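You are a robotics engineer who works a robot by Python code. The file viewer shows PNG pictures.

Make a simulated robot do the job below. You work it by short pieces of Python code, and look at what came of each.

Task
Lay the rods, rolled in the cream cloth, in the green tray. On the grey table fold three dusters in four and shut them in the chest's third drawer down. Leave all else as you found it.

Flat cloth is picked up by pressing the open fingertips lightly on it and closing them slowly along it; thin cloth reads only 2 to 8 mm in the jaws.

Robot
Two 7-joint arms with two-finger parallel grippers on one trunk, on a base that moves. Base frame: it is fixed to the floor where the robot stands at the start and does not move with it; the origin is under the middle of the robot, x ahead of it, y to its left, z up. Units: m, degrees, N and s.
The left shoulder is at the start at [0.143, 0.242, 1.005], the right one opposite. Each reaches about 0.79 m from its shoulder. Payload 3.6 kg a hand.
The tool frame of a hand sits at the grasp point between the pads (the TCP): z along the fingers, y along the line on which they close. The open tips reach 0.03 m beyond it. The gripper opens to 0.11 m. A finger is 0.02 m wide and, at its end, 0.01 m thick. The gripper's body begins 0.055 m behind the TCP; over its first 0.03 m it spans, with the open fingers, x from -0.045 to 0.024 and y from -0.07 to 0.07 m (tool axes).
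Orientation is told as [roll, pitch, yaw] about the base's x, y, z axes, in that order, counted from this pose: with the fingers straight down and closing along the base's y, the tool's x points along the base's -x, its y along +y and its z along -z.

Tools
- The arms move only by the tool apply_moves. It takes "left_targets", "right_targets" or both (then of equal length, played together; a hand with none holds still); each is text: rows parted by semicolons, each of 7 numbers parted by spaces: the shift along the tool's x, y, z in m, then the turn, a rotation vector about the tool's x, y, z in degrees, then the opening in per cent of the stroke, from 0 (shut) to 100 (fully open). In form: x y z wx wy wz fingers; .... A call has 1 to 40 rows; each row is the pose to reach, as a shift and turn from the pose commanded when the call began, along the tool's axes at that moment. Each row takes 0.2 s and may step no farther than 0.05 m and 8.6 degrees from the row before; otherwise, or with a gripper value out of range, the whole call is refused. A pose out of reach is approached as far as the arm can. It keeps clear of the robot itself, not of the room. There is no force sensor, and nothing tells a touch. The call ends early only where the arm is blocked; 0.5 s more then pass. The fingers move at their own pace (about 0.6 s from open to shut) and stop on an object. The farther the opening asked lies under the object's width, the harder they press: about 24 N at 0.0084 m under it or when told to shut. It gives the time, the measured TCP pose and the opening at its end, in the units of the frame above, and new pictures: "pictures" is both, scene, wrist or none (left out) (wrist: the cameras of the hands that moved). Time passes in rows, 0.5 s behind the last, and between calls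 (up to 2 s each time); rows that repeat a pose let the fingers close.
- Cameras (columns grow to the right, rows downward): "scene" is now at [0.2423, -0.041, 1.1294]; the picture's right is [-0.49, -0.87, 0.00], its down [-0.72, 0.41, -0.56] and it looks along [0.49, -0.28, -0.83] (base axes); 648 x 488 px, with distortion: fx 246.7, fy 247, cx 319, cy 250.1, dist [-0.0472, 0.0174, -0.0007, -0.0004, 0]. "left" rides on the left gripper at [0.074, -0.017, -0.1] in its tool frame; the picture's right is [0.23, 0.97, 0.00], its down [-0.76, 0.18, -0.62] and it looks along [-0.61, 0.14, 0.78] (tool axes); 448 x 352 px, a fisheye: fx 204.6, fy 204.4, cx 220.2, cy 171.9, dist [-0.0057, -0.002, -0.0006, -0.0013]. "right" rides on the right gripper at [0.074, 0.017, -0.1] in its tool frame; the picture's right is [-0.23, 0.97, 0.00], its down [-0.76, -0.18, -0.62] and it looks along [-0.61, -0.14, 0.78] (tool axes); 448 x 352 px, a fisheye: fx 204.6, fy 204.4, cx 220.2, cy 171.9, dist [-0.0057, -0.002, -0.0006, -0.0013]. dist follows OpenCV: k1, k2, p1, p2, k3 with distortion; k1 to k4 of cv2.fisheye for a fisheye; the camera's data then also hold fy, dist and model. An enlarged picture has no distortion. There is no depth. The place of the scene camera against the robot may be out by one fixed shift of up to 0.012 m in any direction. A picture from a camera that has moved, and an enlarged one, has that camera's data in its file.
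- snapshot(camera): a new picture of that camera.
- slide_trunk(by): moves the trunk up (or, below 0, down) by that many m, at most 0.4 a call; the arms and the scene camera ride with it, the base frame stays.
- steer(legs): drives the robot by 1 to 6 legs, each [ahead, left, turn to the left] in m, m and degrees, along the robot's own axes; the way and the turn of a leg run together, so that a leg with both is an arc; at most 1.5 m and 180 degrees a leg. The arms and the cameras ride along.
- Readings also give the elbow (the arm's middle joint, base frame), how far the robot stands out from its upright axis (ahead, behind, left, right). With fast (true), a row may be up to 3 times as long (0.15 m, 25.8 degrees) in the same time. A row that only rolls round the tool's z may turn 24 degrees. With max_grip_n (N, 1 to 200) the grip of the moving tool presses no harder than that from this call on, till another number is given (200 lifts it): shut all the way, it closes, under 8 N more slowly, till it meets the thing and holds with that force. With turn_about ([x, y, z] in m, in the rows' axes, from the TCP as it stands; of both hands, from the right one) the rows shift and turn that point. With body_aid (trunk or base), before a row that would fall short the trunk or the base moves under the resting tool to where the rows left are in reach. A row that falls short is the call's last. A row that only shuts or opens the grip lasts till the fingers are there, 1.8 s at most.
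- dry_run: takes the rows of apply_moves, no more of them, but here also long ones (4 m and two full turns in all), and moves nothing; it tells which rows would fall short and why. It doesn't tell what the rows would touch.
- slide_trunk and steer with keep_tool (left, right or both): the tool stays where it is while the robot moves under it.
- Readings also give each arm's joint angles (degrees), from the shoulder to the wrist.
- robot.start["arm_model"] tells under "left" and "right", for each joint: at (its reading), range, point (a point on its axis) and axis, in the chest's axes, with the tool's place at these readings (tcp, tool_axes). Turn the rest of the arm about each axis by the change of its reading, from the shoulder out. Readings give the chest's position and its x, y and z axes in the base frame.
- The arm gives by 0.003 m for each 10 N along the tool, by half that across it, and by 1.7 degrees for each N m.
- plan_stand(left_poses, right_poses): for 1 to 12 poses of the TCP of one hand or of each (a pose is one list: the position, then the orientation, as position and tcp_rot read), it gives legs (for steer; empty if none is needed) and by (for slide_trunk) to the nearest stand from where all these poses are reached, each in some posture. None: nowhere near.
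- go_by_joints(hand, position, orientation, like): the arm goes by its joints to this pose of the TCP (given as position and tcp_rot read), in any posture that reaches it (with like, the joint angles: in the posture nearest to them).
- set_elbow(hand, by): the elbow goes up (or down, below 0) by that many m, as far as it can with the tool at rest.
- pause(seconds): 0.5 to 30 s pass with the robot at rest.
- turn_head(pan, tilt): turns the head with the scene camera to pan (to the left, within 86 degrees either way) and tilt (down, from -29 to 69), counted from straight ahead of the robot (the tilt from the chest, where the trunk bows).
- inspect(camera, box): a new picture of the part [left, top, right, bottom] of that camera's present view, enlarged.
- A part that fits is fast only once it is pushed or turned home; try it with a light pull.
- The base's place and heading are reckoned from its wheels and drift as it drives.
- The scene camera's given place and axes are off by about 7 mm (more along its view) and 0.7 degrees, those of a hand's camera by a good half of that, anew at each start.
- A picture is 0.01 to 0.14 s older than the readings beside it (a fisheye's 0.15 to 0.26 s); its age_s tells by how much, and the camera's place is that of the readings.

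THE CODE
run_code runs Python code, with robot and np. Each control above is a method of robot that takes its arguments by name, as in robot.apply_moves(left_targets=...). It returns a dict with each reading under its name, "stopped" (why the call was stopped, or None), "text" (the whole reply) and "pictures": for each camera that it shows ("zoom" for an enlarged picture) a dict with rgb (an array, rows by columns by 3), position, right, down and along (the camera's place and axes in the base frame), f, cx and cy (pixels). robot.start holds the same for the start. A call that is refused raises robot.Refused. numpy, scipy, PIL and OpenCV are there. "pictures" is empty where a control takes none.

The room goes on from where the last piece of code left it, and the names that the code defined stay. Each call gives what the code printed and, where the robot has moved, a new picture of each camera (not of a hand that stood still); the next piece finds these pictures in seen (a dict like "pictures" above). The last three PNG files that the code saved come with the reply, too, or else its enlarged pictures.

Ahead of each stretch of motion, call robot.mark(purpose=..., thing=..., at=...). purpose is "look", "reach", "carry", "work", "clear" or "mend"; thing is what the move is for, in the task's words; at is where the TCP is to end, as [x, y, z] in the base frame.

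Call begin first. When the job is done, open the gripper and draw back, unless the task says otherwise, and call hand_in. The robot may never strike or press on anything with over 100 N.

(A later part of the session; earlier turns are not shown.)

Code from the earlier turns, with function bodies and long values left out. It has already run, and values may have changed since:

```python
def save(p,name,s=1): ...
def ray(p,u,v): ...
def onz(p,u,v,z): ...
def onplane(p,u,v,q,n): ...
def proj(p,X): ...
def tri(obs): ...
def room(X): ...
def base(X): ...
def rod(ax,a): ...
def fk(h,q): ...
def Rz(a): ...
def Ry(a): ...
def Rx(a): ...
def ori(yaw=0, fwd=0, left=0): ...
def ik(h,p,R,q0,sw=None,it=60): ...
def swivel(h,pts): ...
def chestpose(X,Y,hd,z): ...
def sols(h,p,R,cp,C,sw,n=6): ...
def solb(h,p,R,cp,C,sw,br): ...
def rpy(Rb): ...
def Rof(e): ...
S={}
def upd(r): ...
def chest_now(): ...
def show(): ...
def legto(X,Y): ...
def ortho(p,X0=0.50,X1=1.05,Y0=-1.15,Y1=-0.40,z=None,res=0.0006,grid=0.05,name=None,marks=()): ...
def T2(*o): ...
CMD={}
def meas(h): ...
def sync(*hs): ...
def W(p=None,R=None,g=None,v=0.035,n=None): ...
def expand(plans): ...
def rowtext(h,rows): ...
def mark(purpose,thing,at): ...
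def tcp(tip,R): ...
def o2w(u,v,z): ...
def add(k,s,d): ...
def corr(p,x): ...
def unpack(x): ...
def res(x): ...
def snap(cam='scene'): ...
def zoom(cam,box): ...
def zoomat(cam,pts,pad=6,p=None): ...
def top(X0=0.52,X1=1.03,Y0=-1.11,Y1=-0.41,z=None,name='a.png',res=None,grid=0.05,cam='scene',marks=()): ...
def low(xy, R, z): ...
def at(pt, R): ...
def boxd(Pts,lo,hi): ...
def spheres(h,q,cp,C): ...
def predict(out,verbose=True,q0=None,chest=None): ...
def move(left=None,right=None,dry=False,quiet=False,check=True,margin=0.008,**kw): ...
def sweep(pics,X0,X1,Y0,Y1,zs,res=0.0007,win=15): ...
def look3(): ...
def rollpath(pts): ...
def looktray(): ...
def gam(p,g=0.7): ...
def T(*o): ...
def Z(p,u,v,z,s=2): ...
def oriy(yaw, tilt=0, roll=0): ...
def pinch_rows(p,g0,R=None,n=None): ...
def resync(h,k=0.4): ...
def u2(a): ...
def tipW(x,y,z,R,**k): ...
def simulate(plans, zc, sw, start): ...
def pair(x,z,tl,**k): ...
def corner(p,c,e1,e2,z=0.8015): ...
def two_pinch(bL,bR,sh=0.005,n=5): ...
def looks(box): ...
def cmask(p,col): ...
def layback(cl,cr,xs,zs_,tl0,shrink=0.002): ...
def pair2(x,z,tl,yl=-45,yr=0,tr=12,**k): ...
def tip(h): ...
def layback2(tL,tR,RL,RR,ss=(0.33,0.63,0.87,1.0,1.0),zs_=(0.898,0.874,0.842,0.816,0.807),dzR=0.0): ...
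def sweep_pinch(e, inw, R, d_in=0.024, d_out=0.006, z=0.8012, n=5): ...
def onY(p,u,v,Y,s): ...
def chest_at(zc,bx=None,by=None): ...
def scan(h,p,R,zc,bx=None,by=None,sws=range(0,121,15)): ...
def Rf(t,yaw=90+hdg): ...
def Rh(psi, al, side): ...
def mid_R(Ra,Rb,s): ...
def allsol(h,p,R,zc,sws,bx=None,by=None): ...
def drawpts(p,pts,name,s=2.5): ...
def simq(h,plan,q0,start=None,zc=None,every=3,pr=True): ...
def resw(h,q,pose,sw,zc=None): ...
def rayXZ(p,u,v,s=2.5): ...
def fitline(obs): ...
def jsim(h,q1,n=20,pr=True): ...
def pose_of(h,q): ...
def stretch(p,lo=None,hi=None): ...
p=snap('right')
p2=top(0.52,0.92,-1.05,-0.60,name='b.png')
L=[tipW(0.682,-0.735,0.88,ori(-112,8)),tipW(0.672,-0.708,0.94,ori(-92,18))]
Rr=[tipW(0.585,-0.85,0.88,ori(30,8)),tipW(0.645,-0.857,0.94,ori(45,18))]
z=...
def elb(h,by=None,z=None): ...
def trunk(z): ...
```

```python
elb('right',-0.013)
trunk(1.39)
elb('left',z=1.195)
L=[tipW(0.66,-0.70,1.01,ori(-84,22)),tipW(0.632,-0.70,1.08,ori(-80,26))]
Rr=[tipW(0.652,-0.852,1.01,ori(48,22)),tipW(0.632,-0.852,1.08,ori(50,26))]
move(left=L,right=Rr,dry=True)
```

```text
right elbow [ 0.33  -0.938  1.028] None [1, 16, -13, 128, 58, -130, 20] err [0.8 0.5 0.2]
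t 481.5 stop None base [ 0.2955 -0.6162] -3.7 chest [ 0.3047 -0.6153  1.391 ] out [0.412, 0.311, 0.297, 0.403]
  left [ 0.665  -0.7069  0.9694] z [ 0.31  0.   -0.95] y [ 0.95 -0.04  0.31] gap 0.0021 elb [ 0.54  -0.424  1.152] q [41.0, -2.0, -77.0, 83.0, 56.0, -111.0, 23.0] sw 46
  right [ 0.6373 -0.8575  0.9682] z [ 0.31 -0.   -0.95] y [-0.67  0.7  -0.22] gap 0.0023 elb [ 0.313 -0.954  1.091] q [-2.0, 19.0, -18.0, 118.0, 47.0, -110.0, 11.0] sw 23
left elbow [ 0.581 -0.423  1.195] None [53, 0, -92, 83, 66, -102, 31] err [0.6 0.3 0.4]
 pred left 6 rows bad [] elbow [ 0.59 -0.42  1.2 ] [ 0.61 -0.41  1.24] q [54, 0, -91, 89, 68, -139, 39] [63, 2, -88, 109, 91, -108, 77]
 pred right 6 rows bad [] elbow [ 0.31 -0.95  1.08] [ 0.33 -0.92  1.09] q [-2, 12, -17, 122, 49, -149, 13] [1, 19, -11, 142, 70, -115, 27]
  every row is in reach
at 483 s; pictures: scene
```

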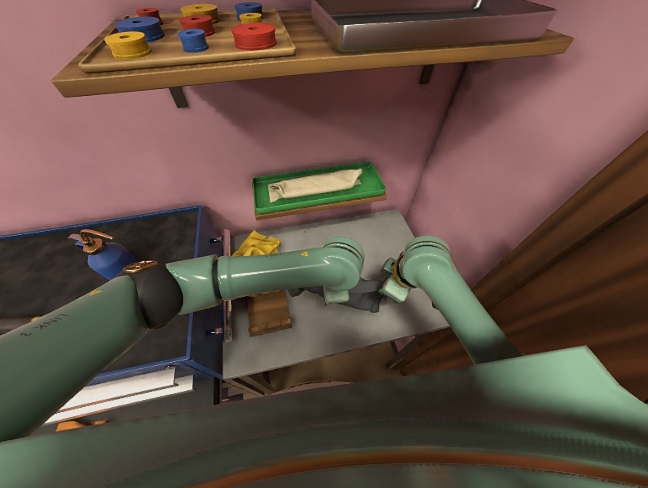

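```python
L=[tipW(0.66,-0.712,1.01,ori(-84,22)),tipW(0.632,-0.72,1.08,ori(-80,26))]
Rr=[tipW(0.652,-0.863,1.01,ori(48,22)),tipW(0.632,-0.872,1.08,ori(50,26))]
move(left=L,right=Rr)
z=zoomat('scene',[[0.55,-0.6,0.8],[0.75,-0.95,0.8],[0.6,-0.62,1.08],[0.6,-0.92,1.08]]);save(gam(z,0.6),'b.png',1.5)
save(gam(snap('left'),0.6),'a.png',2);save(gam(snap('right'),0.6),'c.png',2)
```

```text
left at [ 0.6174 -0.7193  1.1073] err mm [-1.4  0.7  0.3] rot [ 0.2  0.2 -0.1] gap 0.0021 elb [ 0.61 -0.44  1.25] q [64, -4, -90, 105, 90, -137, 76] chest z 1.3888
right at [ 0.6201 -0.8706  1.1072] err mm [1.2 1.4 0.2] rot [-0.1 -0.  -0.1] gap 0.0023 elb [ 0.33 -0.95  1.09] q [1, 18, -9, 142, 71, -145, 25] chest z 1.3888
at 487 s; pictures: scene, right, left, b.png, a.png, c.png
```

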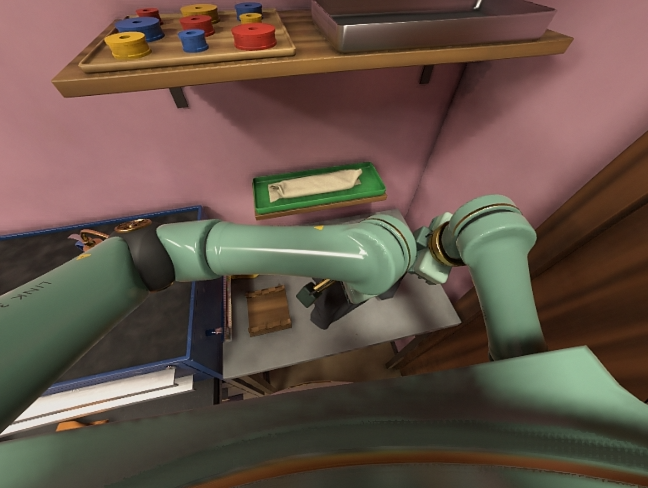

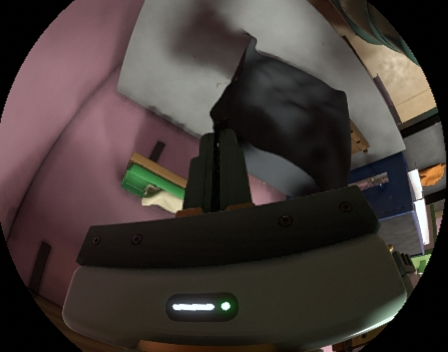

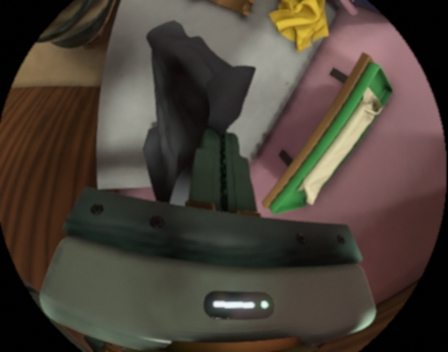

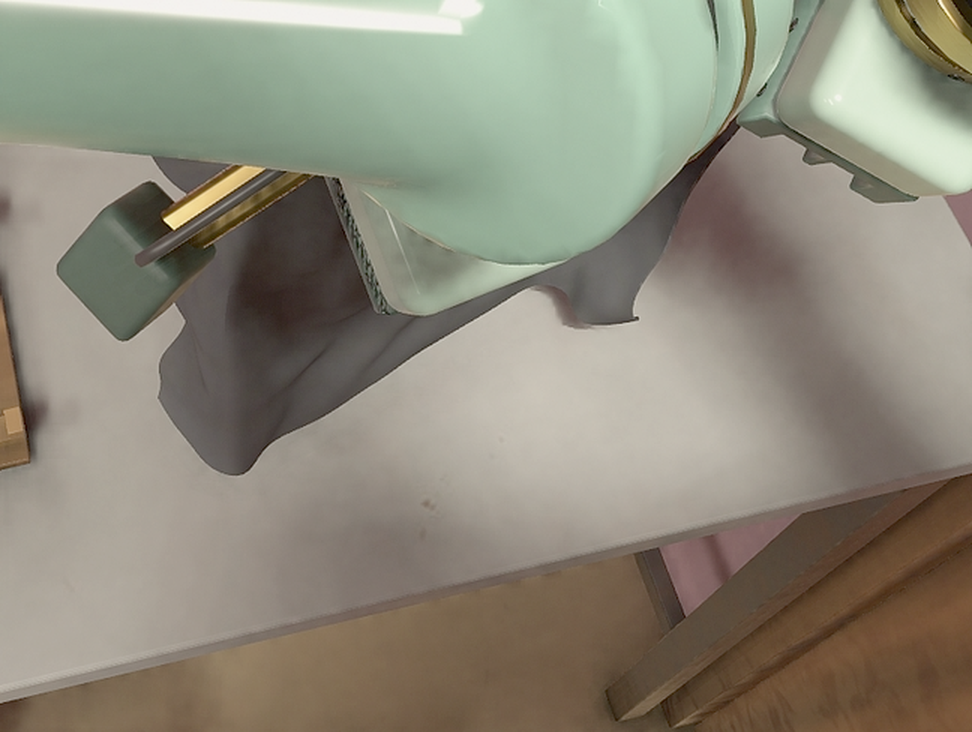

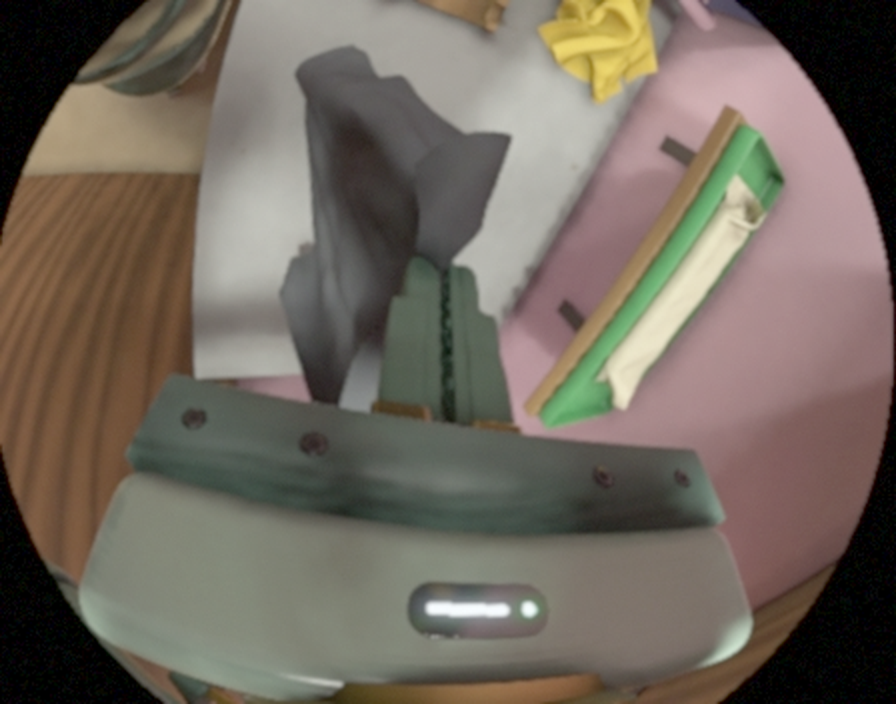

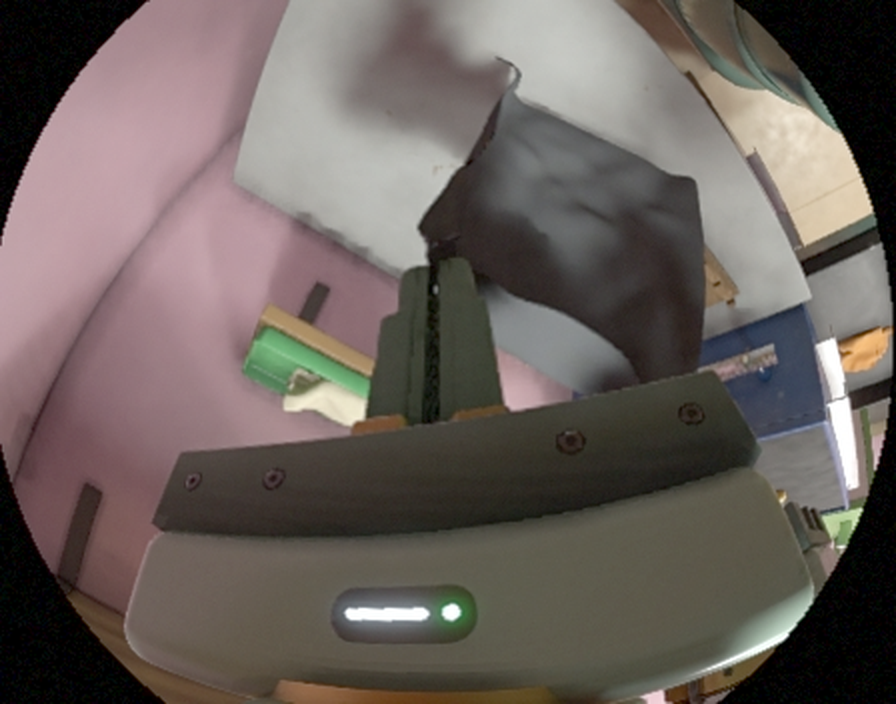

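```python
zl=zoom('left',[125,10,275,160]);save(stretch(zl,15,130),'a.png',2)
zr=zoom('right',[190,15,370,195]);save(stretch(zr,5,110),'c.png',2)
zs=zoomat('scene',[[0.56,-0.63,0.8],[0.72,-0.63,0.8],[0.72,-0.92,0.8],[0.56,-0.92,0.8]],2);save(stretch(zs,15,130),'b.png',2)
```

```text
at 488 s; pictures: a.png, c.png, b.png
```

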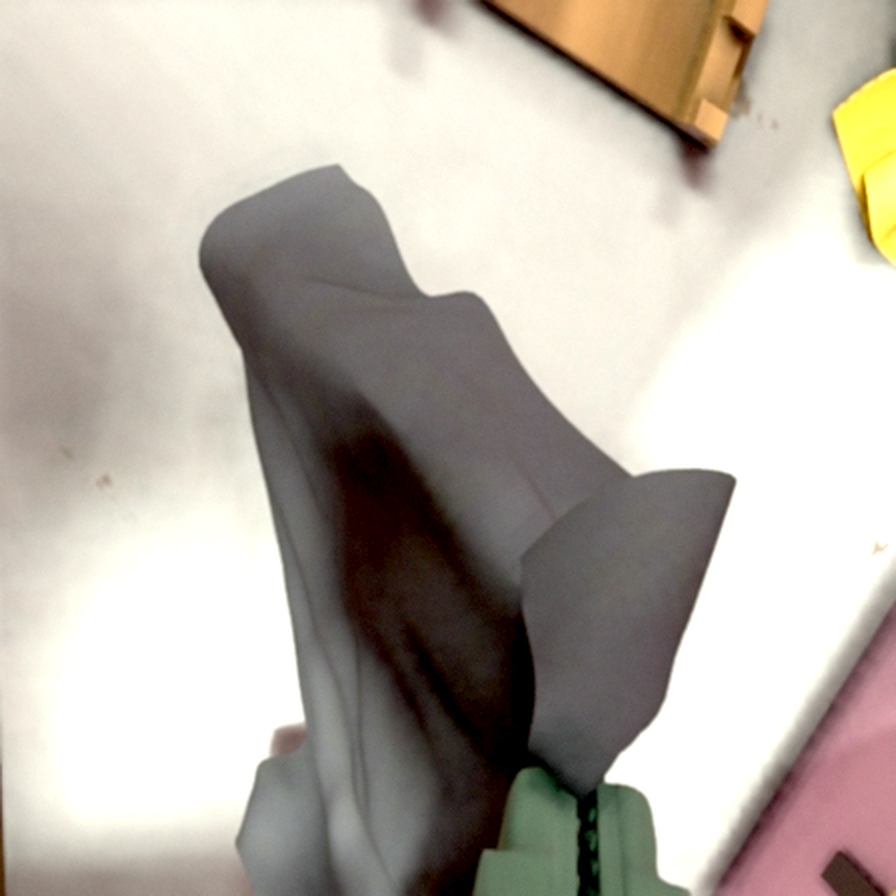

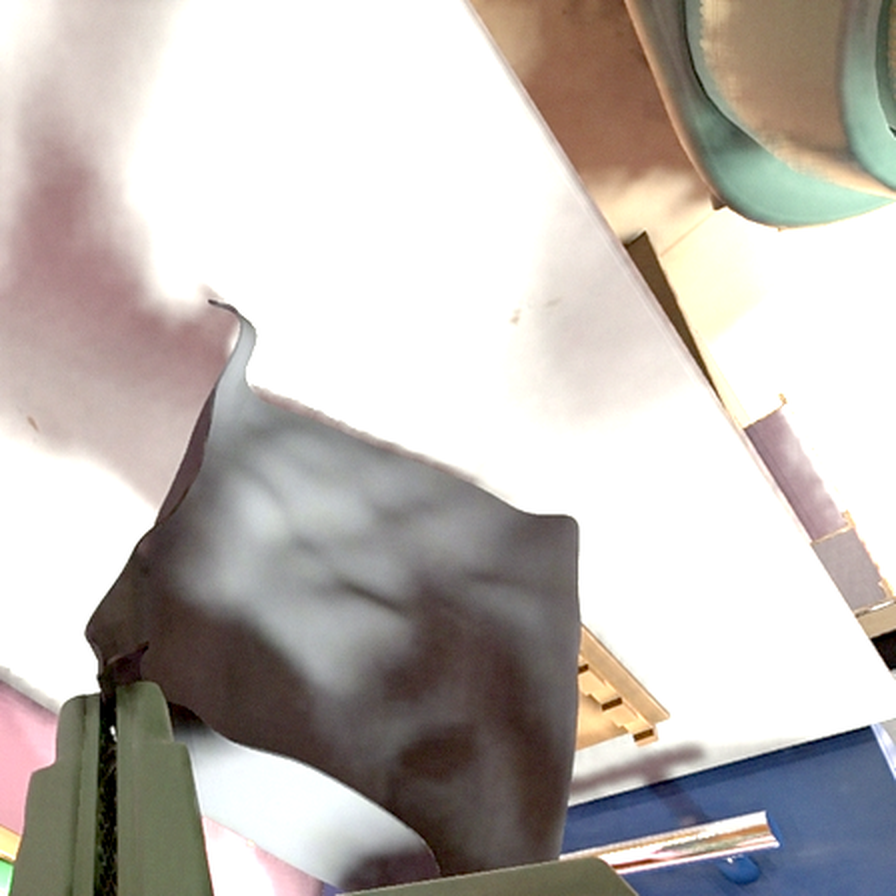

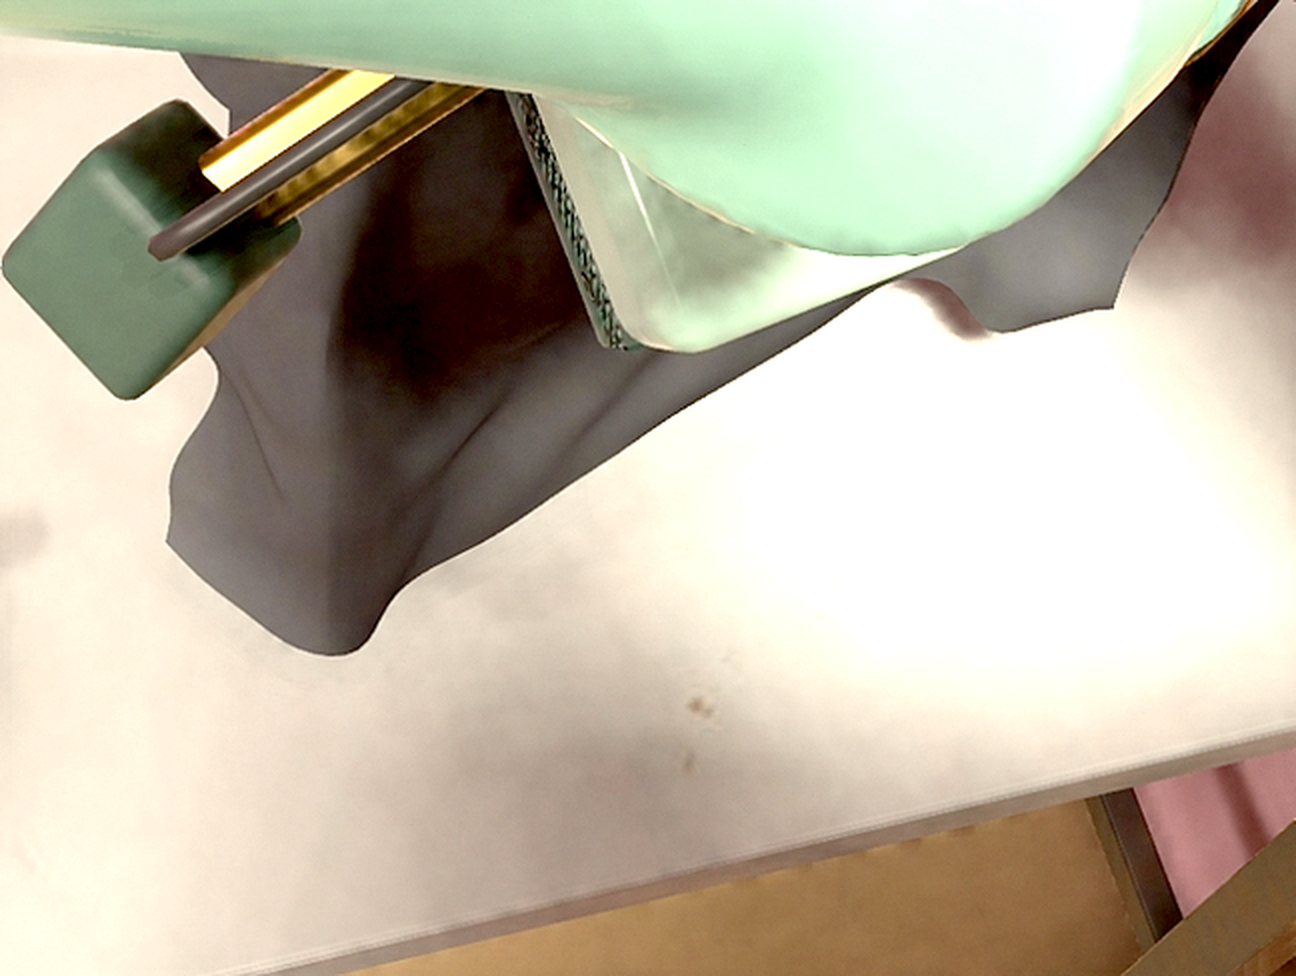

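```python
print('C',T((zs,168,542,2),(zl,338,166,2)))
print('B',T((zs,1113,307,2),(zr,210,300,2)))
print('bulge',T((zs,335,655,2),(zl,200,255,2),(zr,577,520,2)))
for z_ in(1.0,1.02,1.04,1.06): print(Z(zl,735,480,z_))
```

```text
C (array([ 0.6347, -0.6521,  0.8225]), [0.0007, 0.0007])
B (array([ 0.6378, -0.8923,  0.8545]), [0.0034, 0.0034])
bulge (array([ 0.5958, -0.687 ,  0.8364]), [0.0023, 0.0022, 0.0007])
[ 0.6956 -0.6701  1.    ]
[ 0.6796 -0.6679  1.02  ]
[ 0.6635 -0.6657  1.04  ]
[ 0.6475 -0.6635  1.06  ]
at 488 s; pictures: none, as the robot has not moved
```

```python
path=[(0.655,1.04,24),(0.705,0.995,22),(0.755,0.935,22),(0.78,0.875,25)]
L=[tipW(x,-0.716,z,ori(-80,t)) for x,z,t in path]
Rr=[tipW(x,-0.868,z,ori(50,t)) for x,z,t in path]
mark('work','grey duster',[0.77,-0.868,0.9])
move(left=L,right=Rr)
p2=top(0.52,0.92,-1.0,-0.58,name='b.png');ortho(dict(p2,rgb=stretch(p2,15,170)),0.52,0.92,-1.0,-0.58,0.802,0.00042,0.05,'b.png')
save(gam(snap('left'),0.6),'a.png',2);save(gam(snap('right'),0.6),'c.png',2)
```

```text
left at [ 0.7691 -0.7166  0.905 ] err mm [ 1.7 -0.6  2.8] rot [-0.1  0.2  0.1] gap 0.0021 elb [ 0.56 -0.49  1.2 ] q [52, -13, -91, 43, 50, -71, 18] chest z 1.3888
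right at [ 0.7686 -0.8677  0.9008] err mm [ 1.3  0.3 -1.4] rot [ 0.1 -0.  -0.2] gap 0.0023 elb [ 0.41 -0.95  1.1 ] q [17, 17, -25, 82, 35, -77, -9] chest z 1.3888
b.png X=0.920-v*0.000421 Y=-0.580-u*0.000421
at 491 s; pictures: scene, right, left, b.png, a.png, c.png
```

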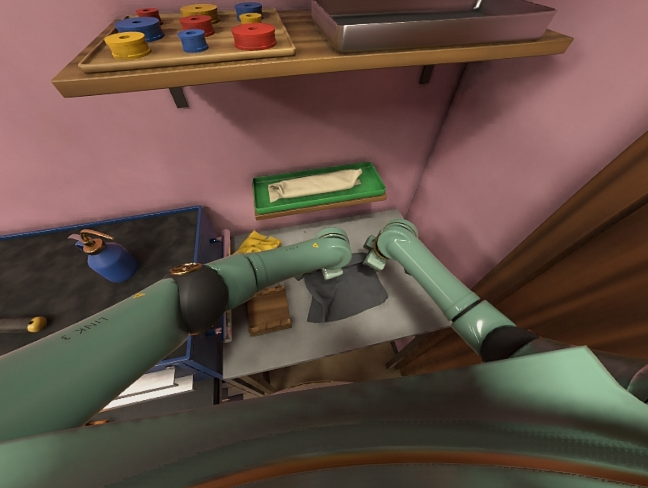

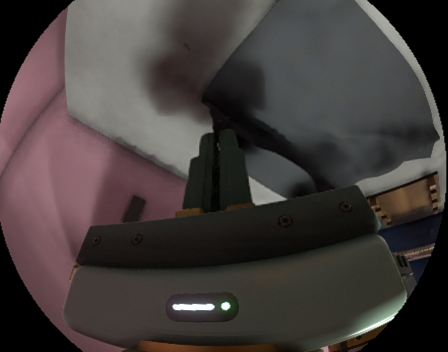

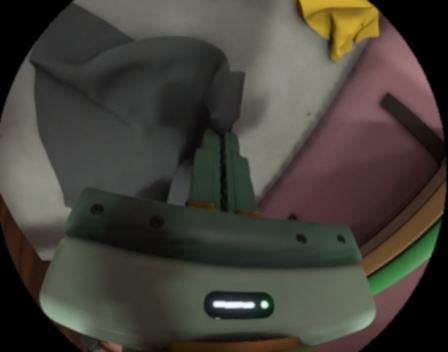

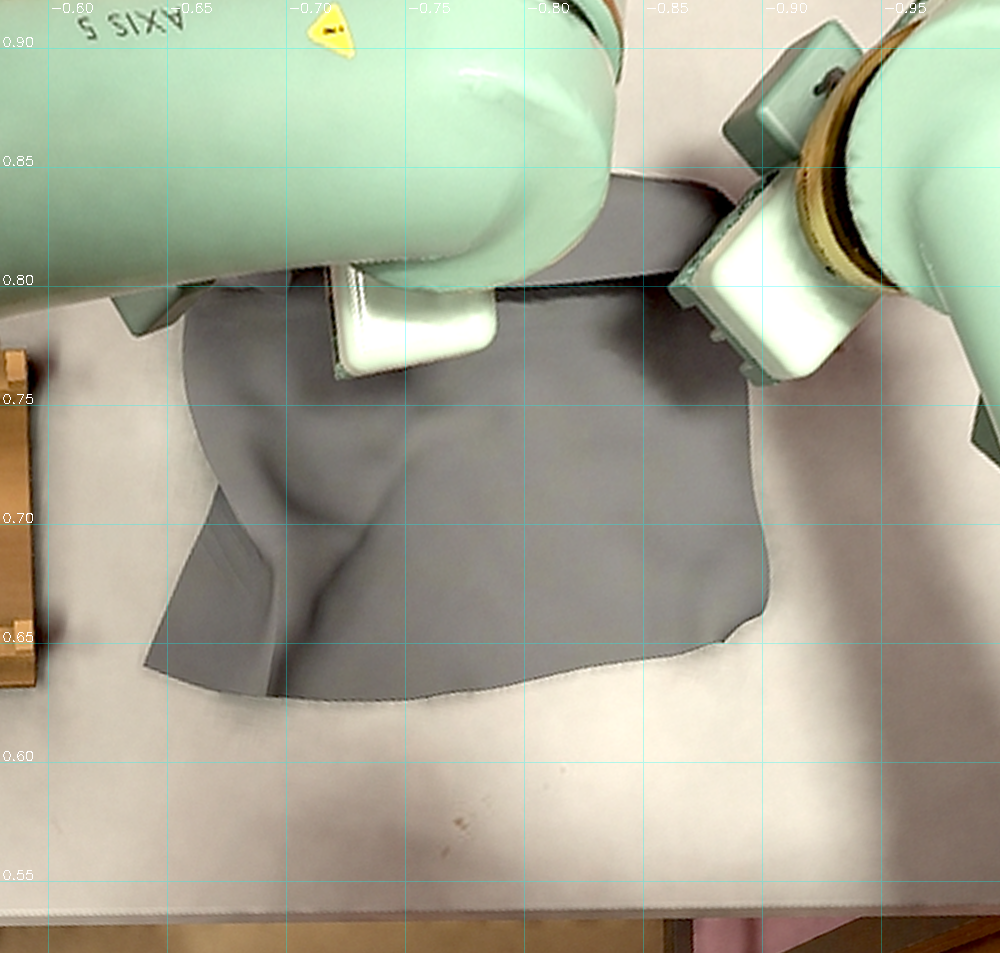

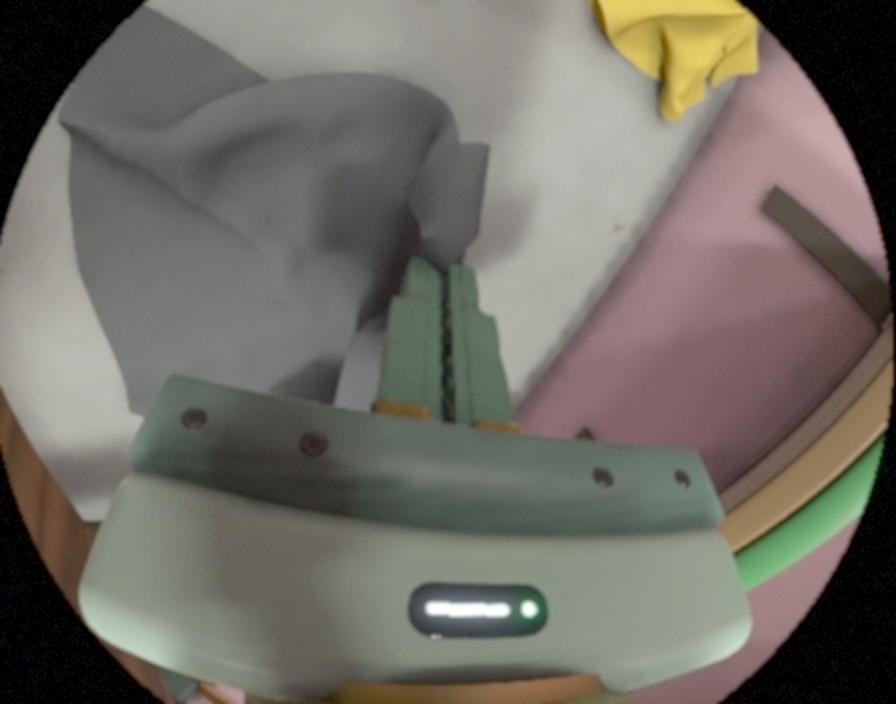

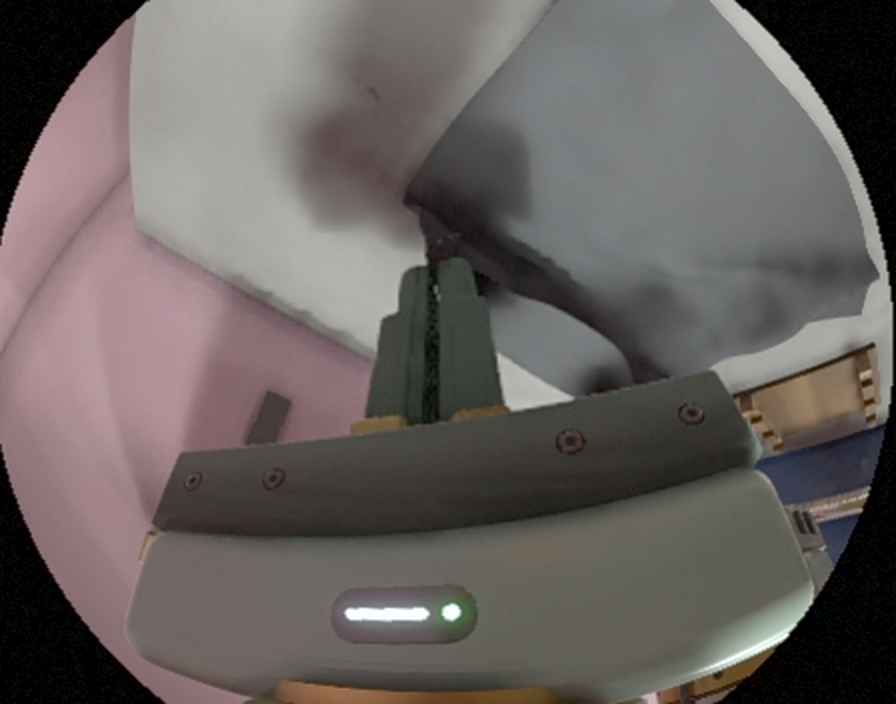

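```python
z1=zoomat('scene',[[0.62,-0.85,0.8],[0.70,-0.85,0.8],[0.70,-0.93,0.8],[0.62,-0.93,0.8]],1);save(stretch(z1,25,130),'a.png',1.5)
z2=zoomat('scene',[[0.61,-0.62,0.8],[0.72,-0.62,0.8],[0.72,-0.73,0.8],[0.61,-0.73,0.8]],1);save(stretch(z2,25,130),'b.png',1.5)
```

```text
at 491 s; pictures: a.png, b.png
```

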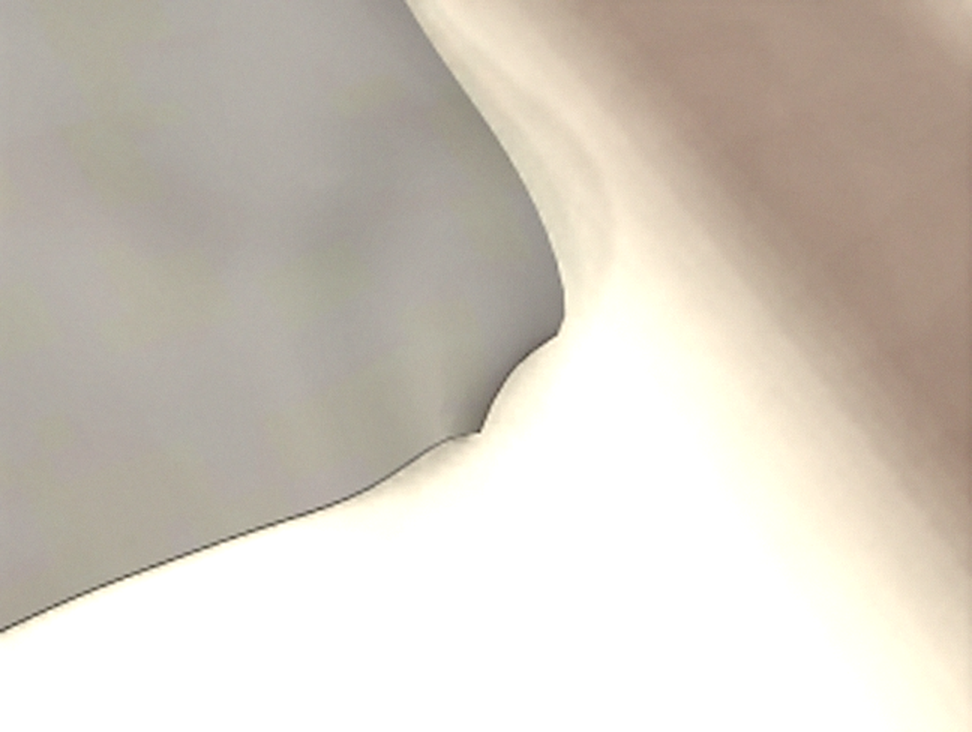

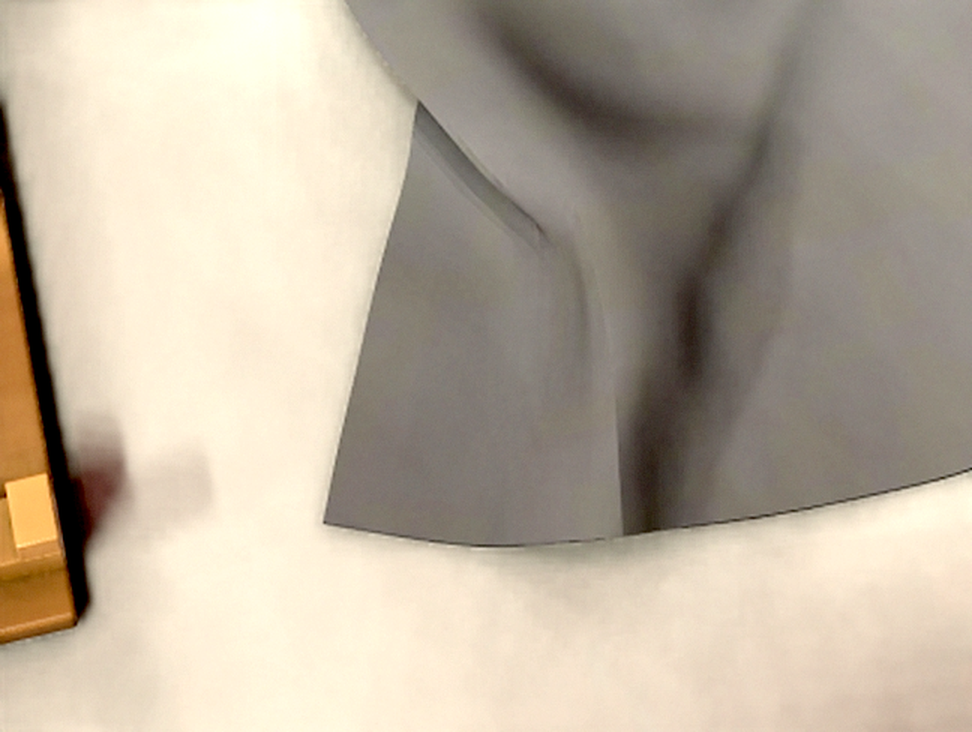

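```python
RL,RR=ori(-62),ori(52)
cL=np.array([0.652,-0.6625]);cR=np.array([0.671,-0.8785])
pL,pR=low(cL,RL,0.8003),low(cR,RR,0.8003)
mark('clear','grey duster',[0.77,-0.868,0.92])
L=[tipW(0.786,-0.716,0.868,ori(-80,26),g=0.031,n=3),tipW(0.776,-0.712,0.905,ori(-78,23))]
Rr=[tipW(0.79,-0.868,0.866,ori(50,26),g=0.034,n=3),tipW(0.78,-0.87,0.905,ori(50,23))]
L2=[tipW(0.715,-0.688,0.90,ori(-70,12)),tipW(0.66,-0.666,0.85,ori(-63,2)),W(pL+[0,0,0.009],RL)]
R2=[tipW(0.725,-0.875,0.90,ori(51,12)),tipW(0.676,-0.878,0.85,ori(52,2)),W(pR+[0,0,0.009],RR)]
move(left=L+L2,right=Rr+R2,dry=True)
move(left=L,right=Rr)
p2=top(0.52,0.92,-1.0,-0.58,name='b.png');ortho(dict(p2,rgb=stretch(p2,15,170)),0.52,0.92,-1.0,-0.58,0.802,0.00042,0.05,'b.png',marks=[cL,cR])
```

```text
pred left 12 rows bad [] elbow [ 0.54 -0.49  1.15] [ 0.58 -0.41  1.2 ] q [41, -14, -92, 39, 48, -93, 17] [53, 1, -83, 68, 68, -68, 37]
 pred right 12 rows bad [] elbow [ 0.39 -0.95  1.1 ] [ 0.42 -0.94  1.11] q [12, 16, -26, 76, 34, -107, -10] [18, 18, -21, 92, 53, -73, -1]
  every row is in reach
left at [ 0.7644 -0.7108  0.9329] err mm [0.1 1.2 0.3] rot [ 0.1 -0.  -0.3] gap 0.0312 elb [ 0.58 -0.46  1.2 ] q [53, -8, -88, 55, 54, -81, 23] chest z 1.3888
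right at [ 0.7673 -0.8714  0.931 ] err mm [-1.  -1.4 -1.6] rot [ 0.1 -0.2 -0.2] gap 0.0346 elb [ 0.42 -0.95  1.11] q [18, 17, -23, 87, 40, -87, -6] chest z 1.3888
b.png X=0.920-v*0.000421 Y=-0.580-u*0.000421
at 493 s; pictures: scene, right, left, b.png
```

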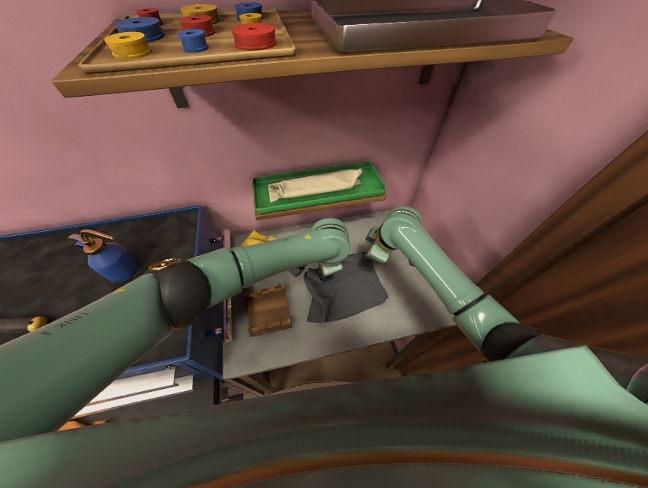

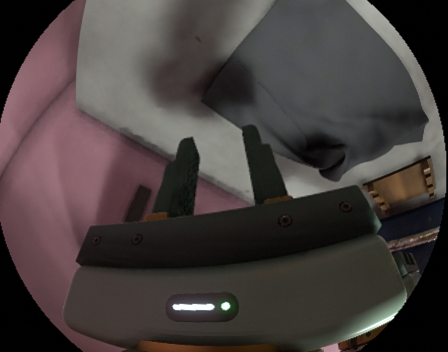

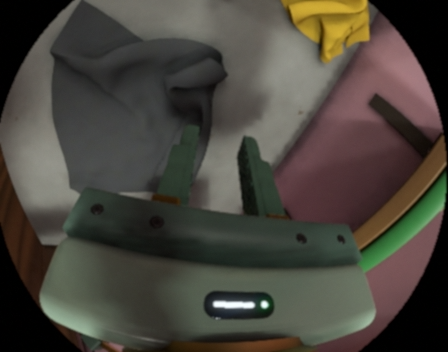

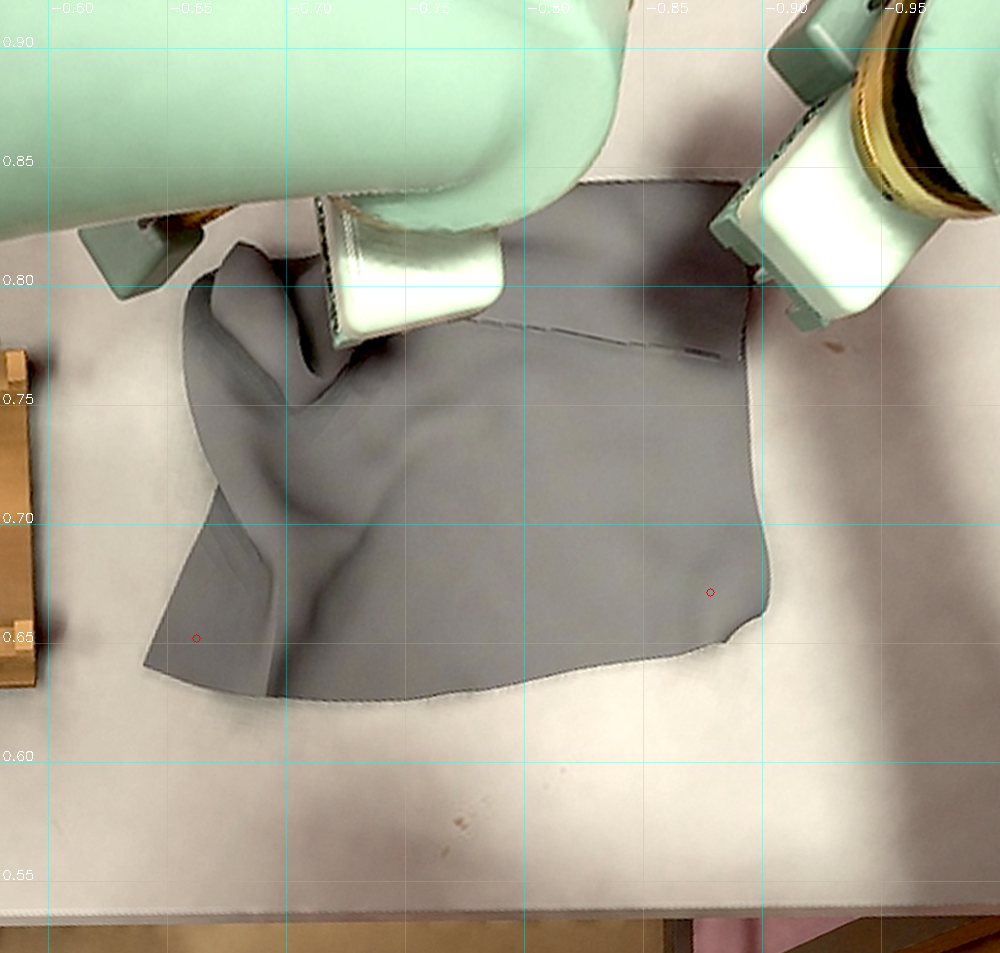

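```python
mark('reach','grey duster',pR)
move(left=L2,right=R2)
for h,c,n in(('left',cL,'a.png'),('right',cR,'c.png')):
    p=snap(h);ortho(dict(p,rgb=stretch(p,10,170)),c[0]-0.05,c[0]+0.06,c[1]-0.06,c[1]+0.06,0.8015,0.00018,0.02,n,marks=[c])
```

```text
left at [ 0.6519 -0.6635  0.8413] err mm [-0.1 -1.   2. ] rot [-0.3  0.1 -0. ] gap 0.0312 elb [ 0.54 -0.42  1.15] q [41, -2, -84, 57, 66, -82, 30] chest z 1.389
right at [ 0.6701 -0.8787  0.8388] err mm [-0.9 -0.2 -0.5] rot [ 0.2 -0.1  0. ] gap 0.0346 elb [ 0.4  -0.94  1.1 ] q [14, 16, -24, 76, 50, -98, -8] chest z 1.389
at 495 s; pictures: scene, right, left, a.png, c.png
```

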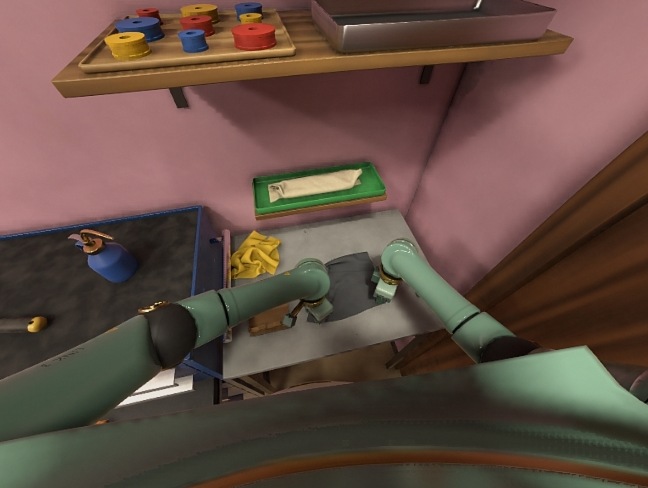

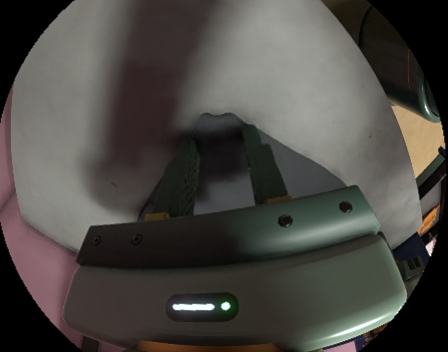

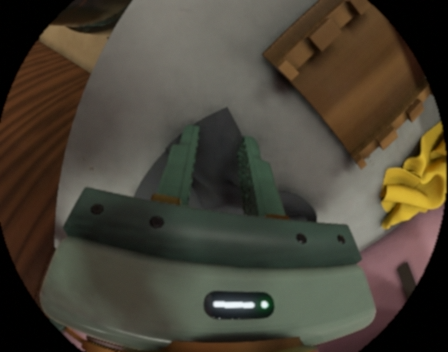

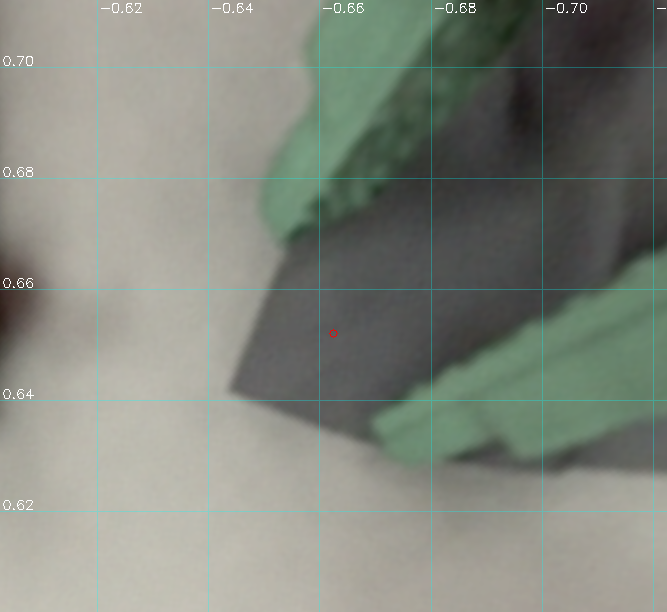

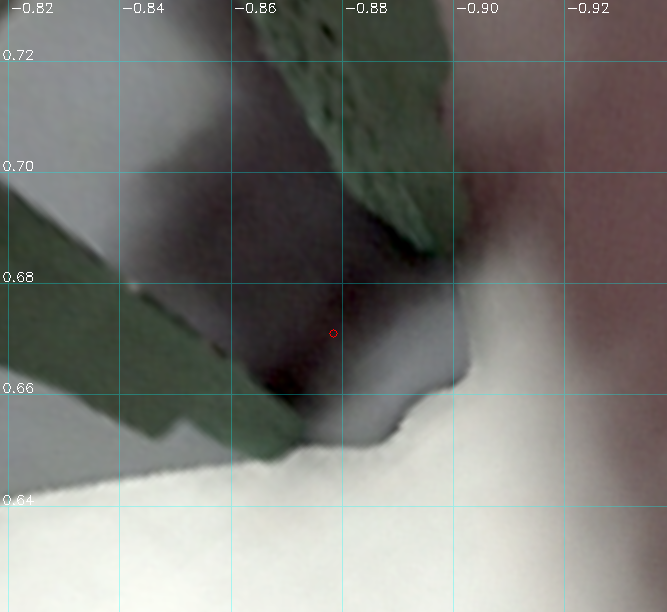

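```python
eL=meas('left')[0]-CMD['left'][0];eR=meas('right')[0]-CMD['right'][0]
cL=np.array([0.6545,-0.666]);cR=np.array([0.670,-0.8795])
bL=low(cL,RL,0.8003)-eL;bR=low(cR,RR,0.8003)-eR
a_,b_=two_pinch(bL,bR,sh=0.002)
move(left=a_,right=b_)
for h,n in(('left','a.png'),('right','c.png')):
    save(stretch(zoom(h,[160,80,280,180]),5,130),n,1.2)
print(np.linalg.norm(tip('left')-tip('right')))
```

```text
left at [ 0.6552 -0.6686  0.8317] err mm [ 0.5 -1.6  3.4] rot [-0.1 -0.2 -0.1] gap 0.0024 elb [ 0.54 -0.44  1.15] q [41, -4, -84, 52, 65, -80, 27] chest z 1.3897
right at [ 0.6704 -0.8773  0.8323] err mm [-0.4  0.   1.5] rot [ 0.  -0.1 -0.1] gap 0.0018 elb [ 0.4  -0.94  1.1 ] q [14, 16, -25, 74, 49, -96, -8] chest z 1.3897
0.21089653851516915
at 498 s; pictures: scene, right, left, a.png, c.png
```

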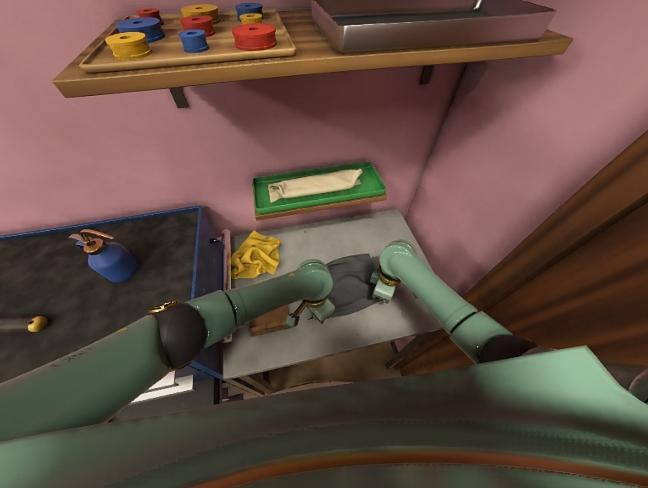

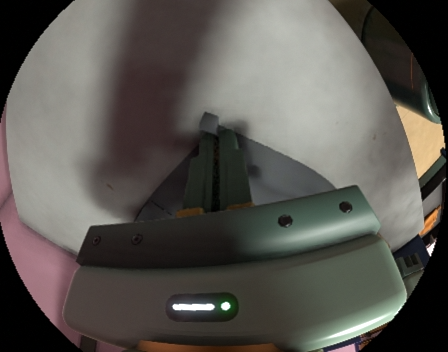

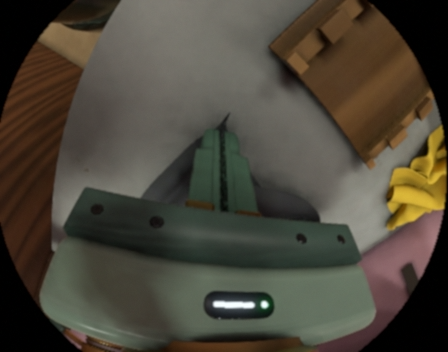

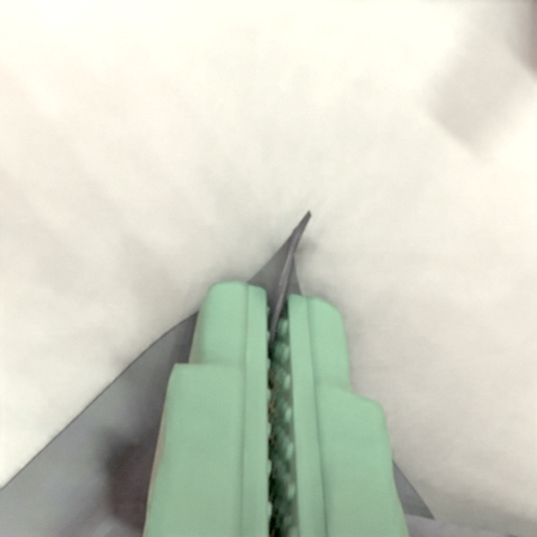

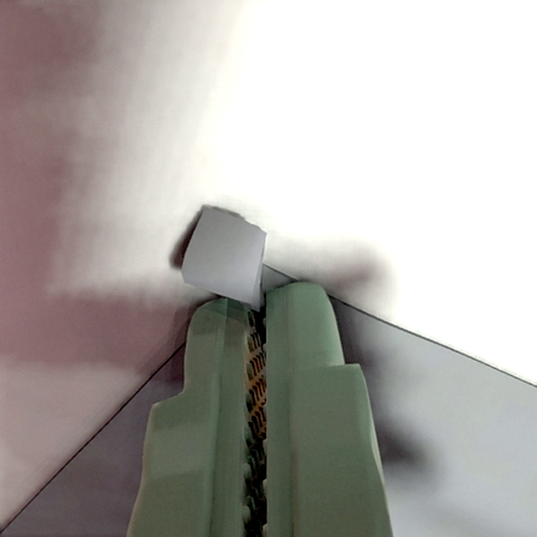

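```python
yc,hw=-0.775,0.1055
resync('left',0.6);resync('right',0.6)
a1=(tipW(0.658,-0.669,0.86,ori(-56,5)),tipW(0.668,-0.879,0.86,ori(50,5)))
ws=[a1,pair(0.668,0.94,14),pair(0.655,1.02,22),pair(0.632,1.08,27)]
L=[w[0] for w in ws];Rr=[w[1] for w in ws]
move(left=L,right=Rr,dry=True)
```

```text
pred left 10 rows bad [] elbow [ 0.54 -0.42  1.15] [ 0.59 -0.38  1.2 ] q [42, 0, -84, 63, 65, -152, 38] [53, 7, -81, 116, 91, -86, 114]
 pred right 10 rows bad [] elbow [ 0.32 -0.97  1.1 ] [ 0.38 -0.95  1.1 ] q [0, 18, -23, 83, 51, -139, -4] [11, 22, -8, 142, 71, -101, 28]
  every row is in reach
at 498 s; pictures: scene
```

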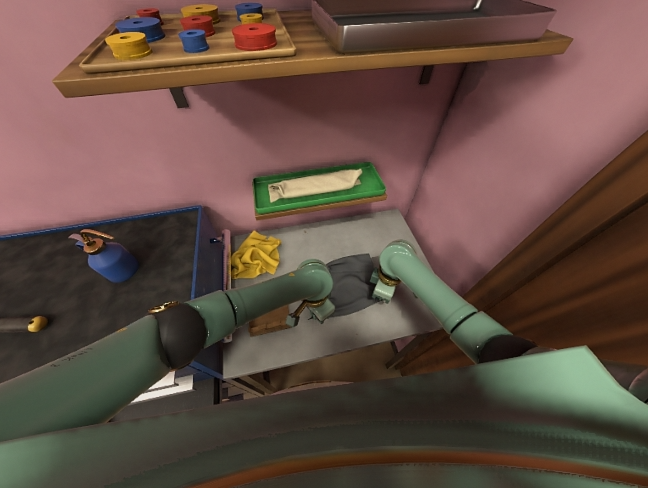

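```python
mark('work','grey duster',[0.62,-0.88,1.105])
move(left=L,right=Rr)
zs=zoomat('scene',[[0.55,-0.6,0.8],[0.75,-0.95,0.8],[0.6,-0.62,1.08],[0.6,-0.92,1.08]]);save(gam(zs,0.6),'b.png',1.5)
pl0=snap('left');pr=snap('right');save(gam(pl0,0.6),'a.png',2);save(gam(pr,0.6),'c.png',2)
```

```text
left at [ 0.6207 -0.6704  1.1055] err mm [ 2.3 -0.9 -1.2] rot [0.1 0.4 0. ] gap 0.0024 elb [ 0.6  -0.39  1.22] q [59, 5, -87, 115, 90, -144, 113] chest z 1.3888
right at [ 0.6208 -0.8816  1.1077] err mm [ 2.4 -1.1  1. ] rot [ 0.1 -0.   0.2] gap 0.0018 elb [ 0.33 -0.96  1.09] q [0, 19, -6, 142, 70, -140, 27] chest z 1.3888
at 503 s; pictures: scene, right, left, b.png, a.png, c.png
```

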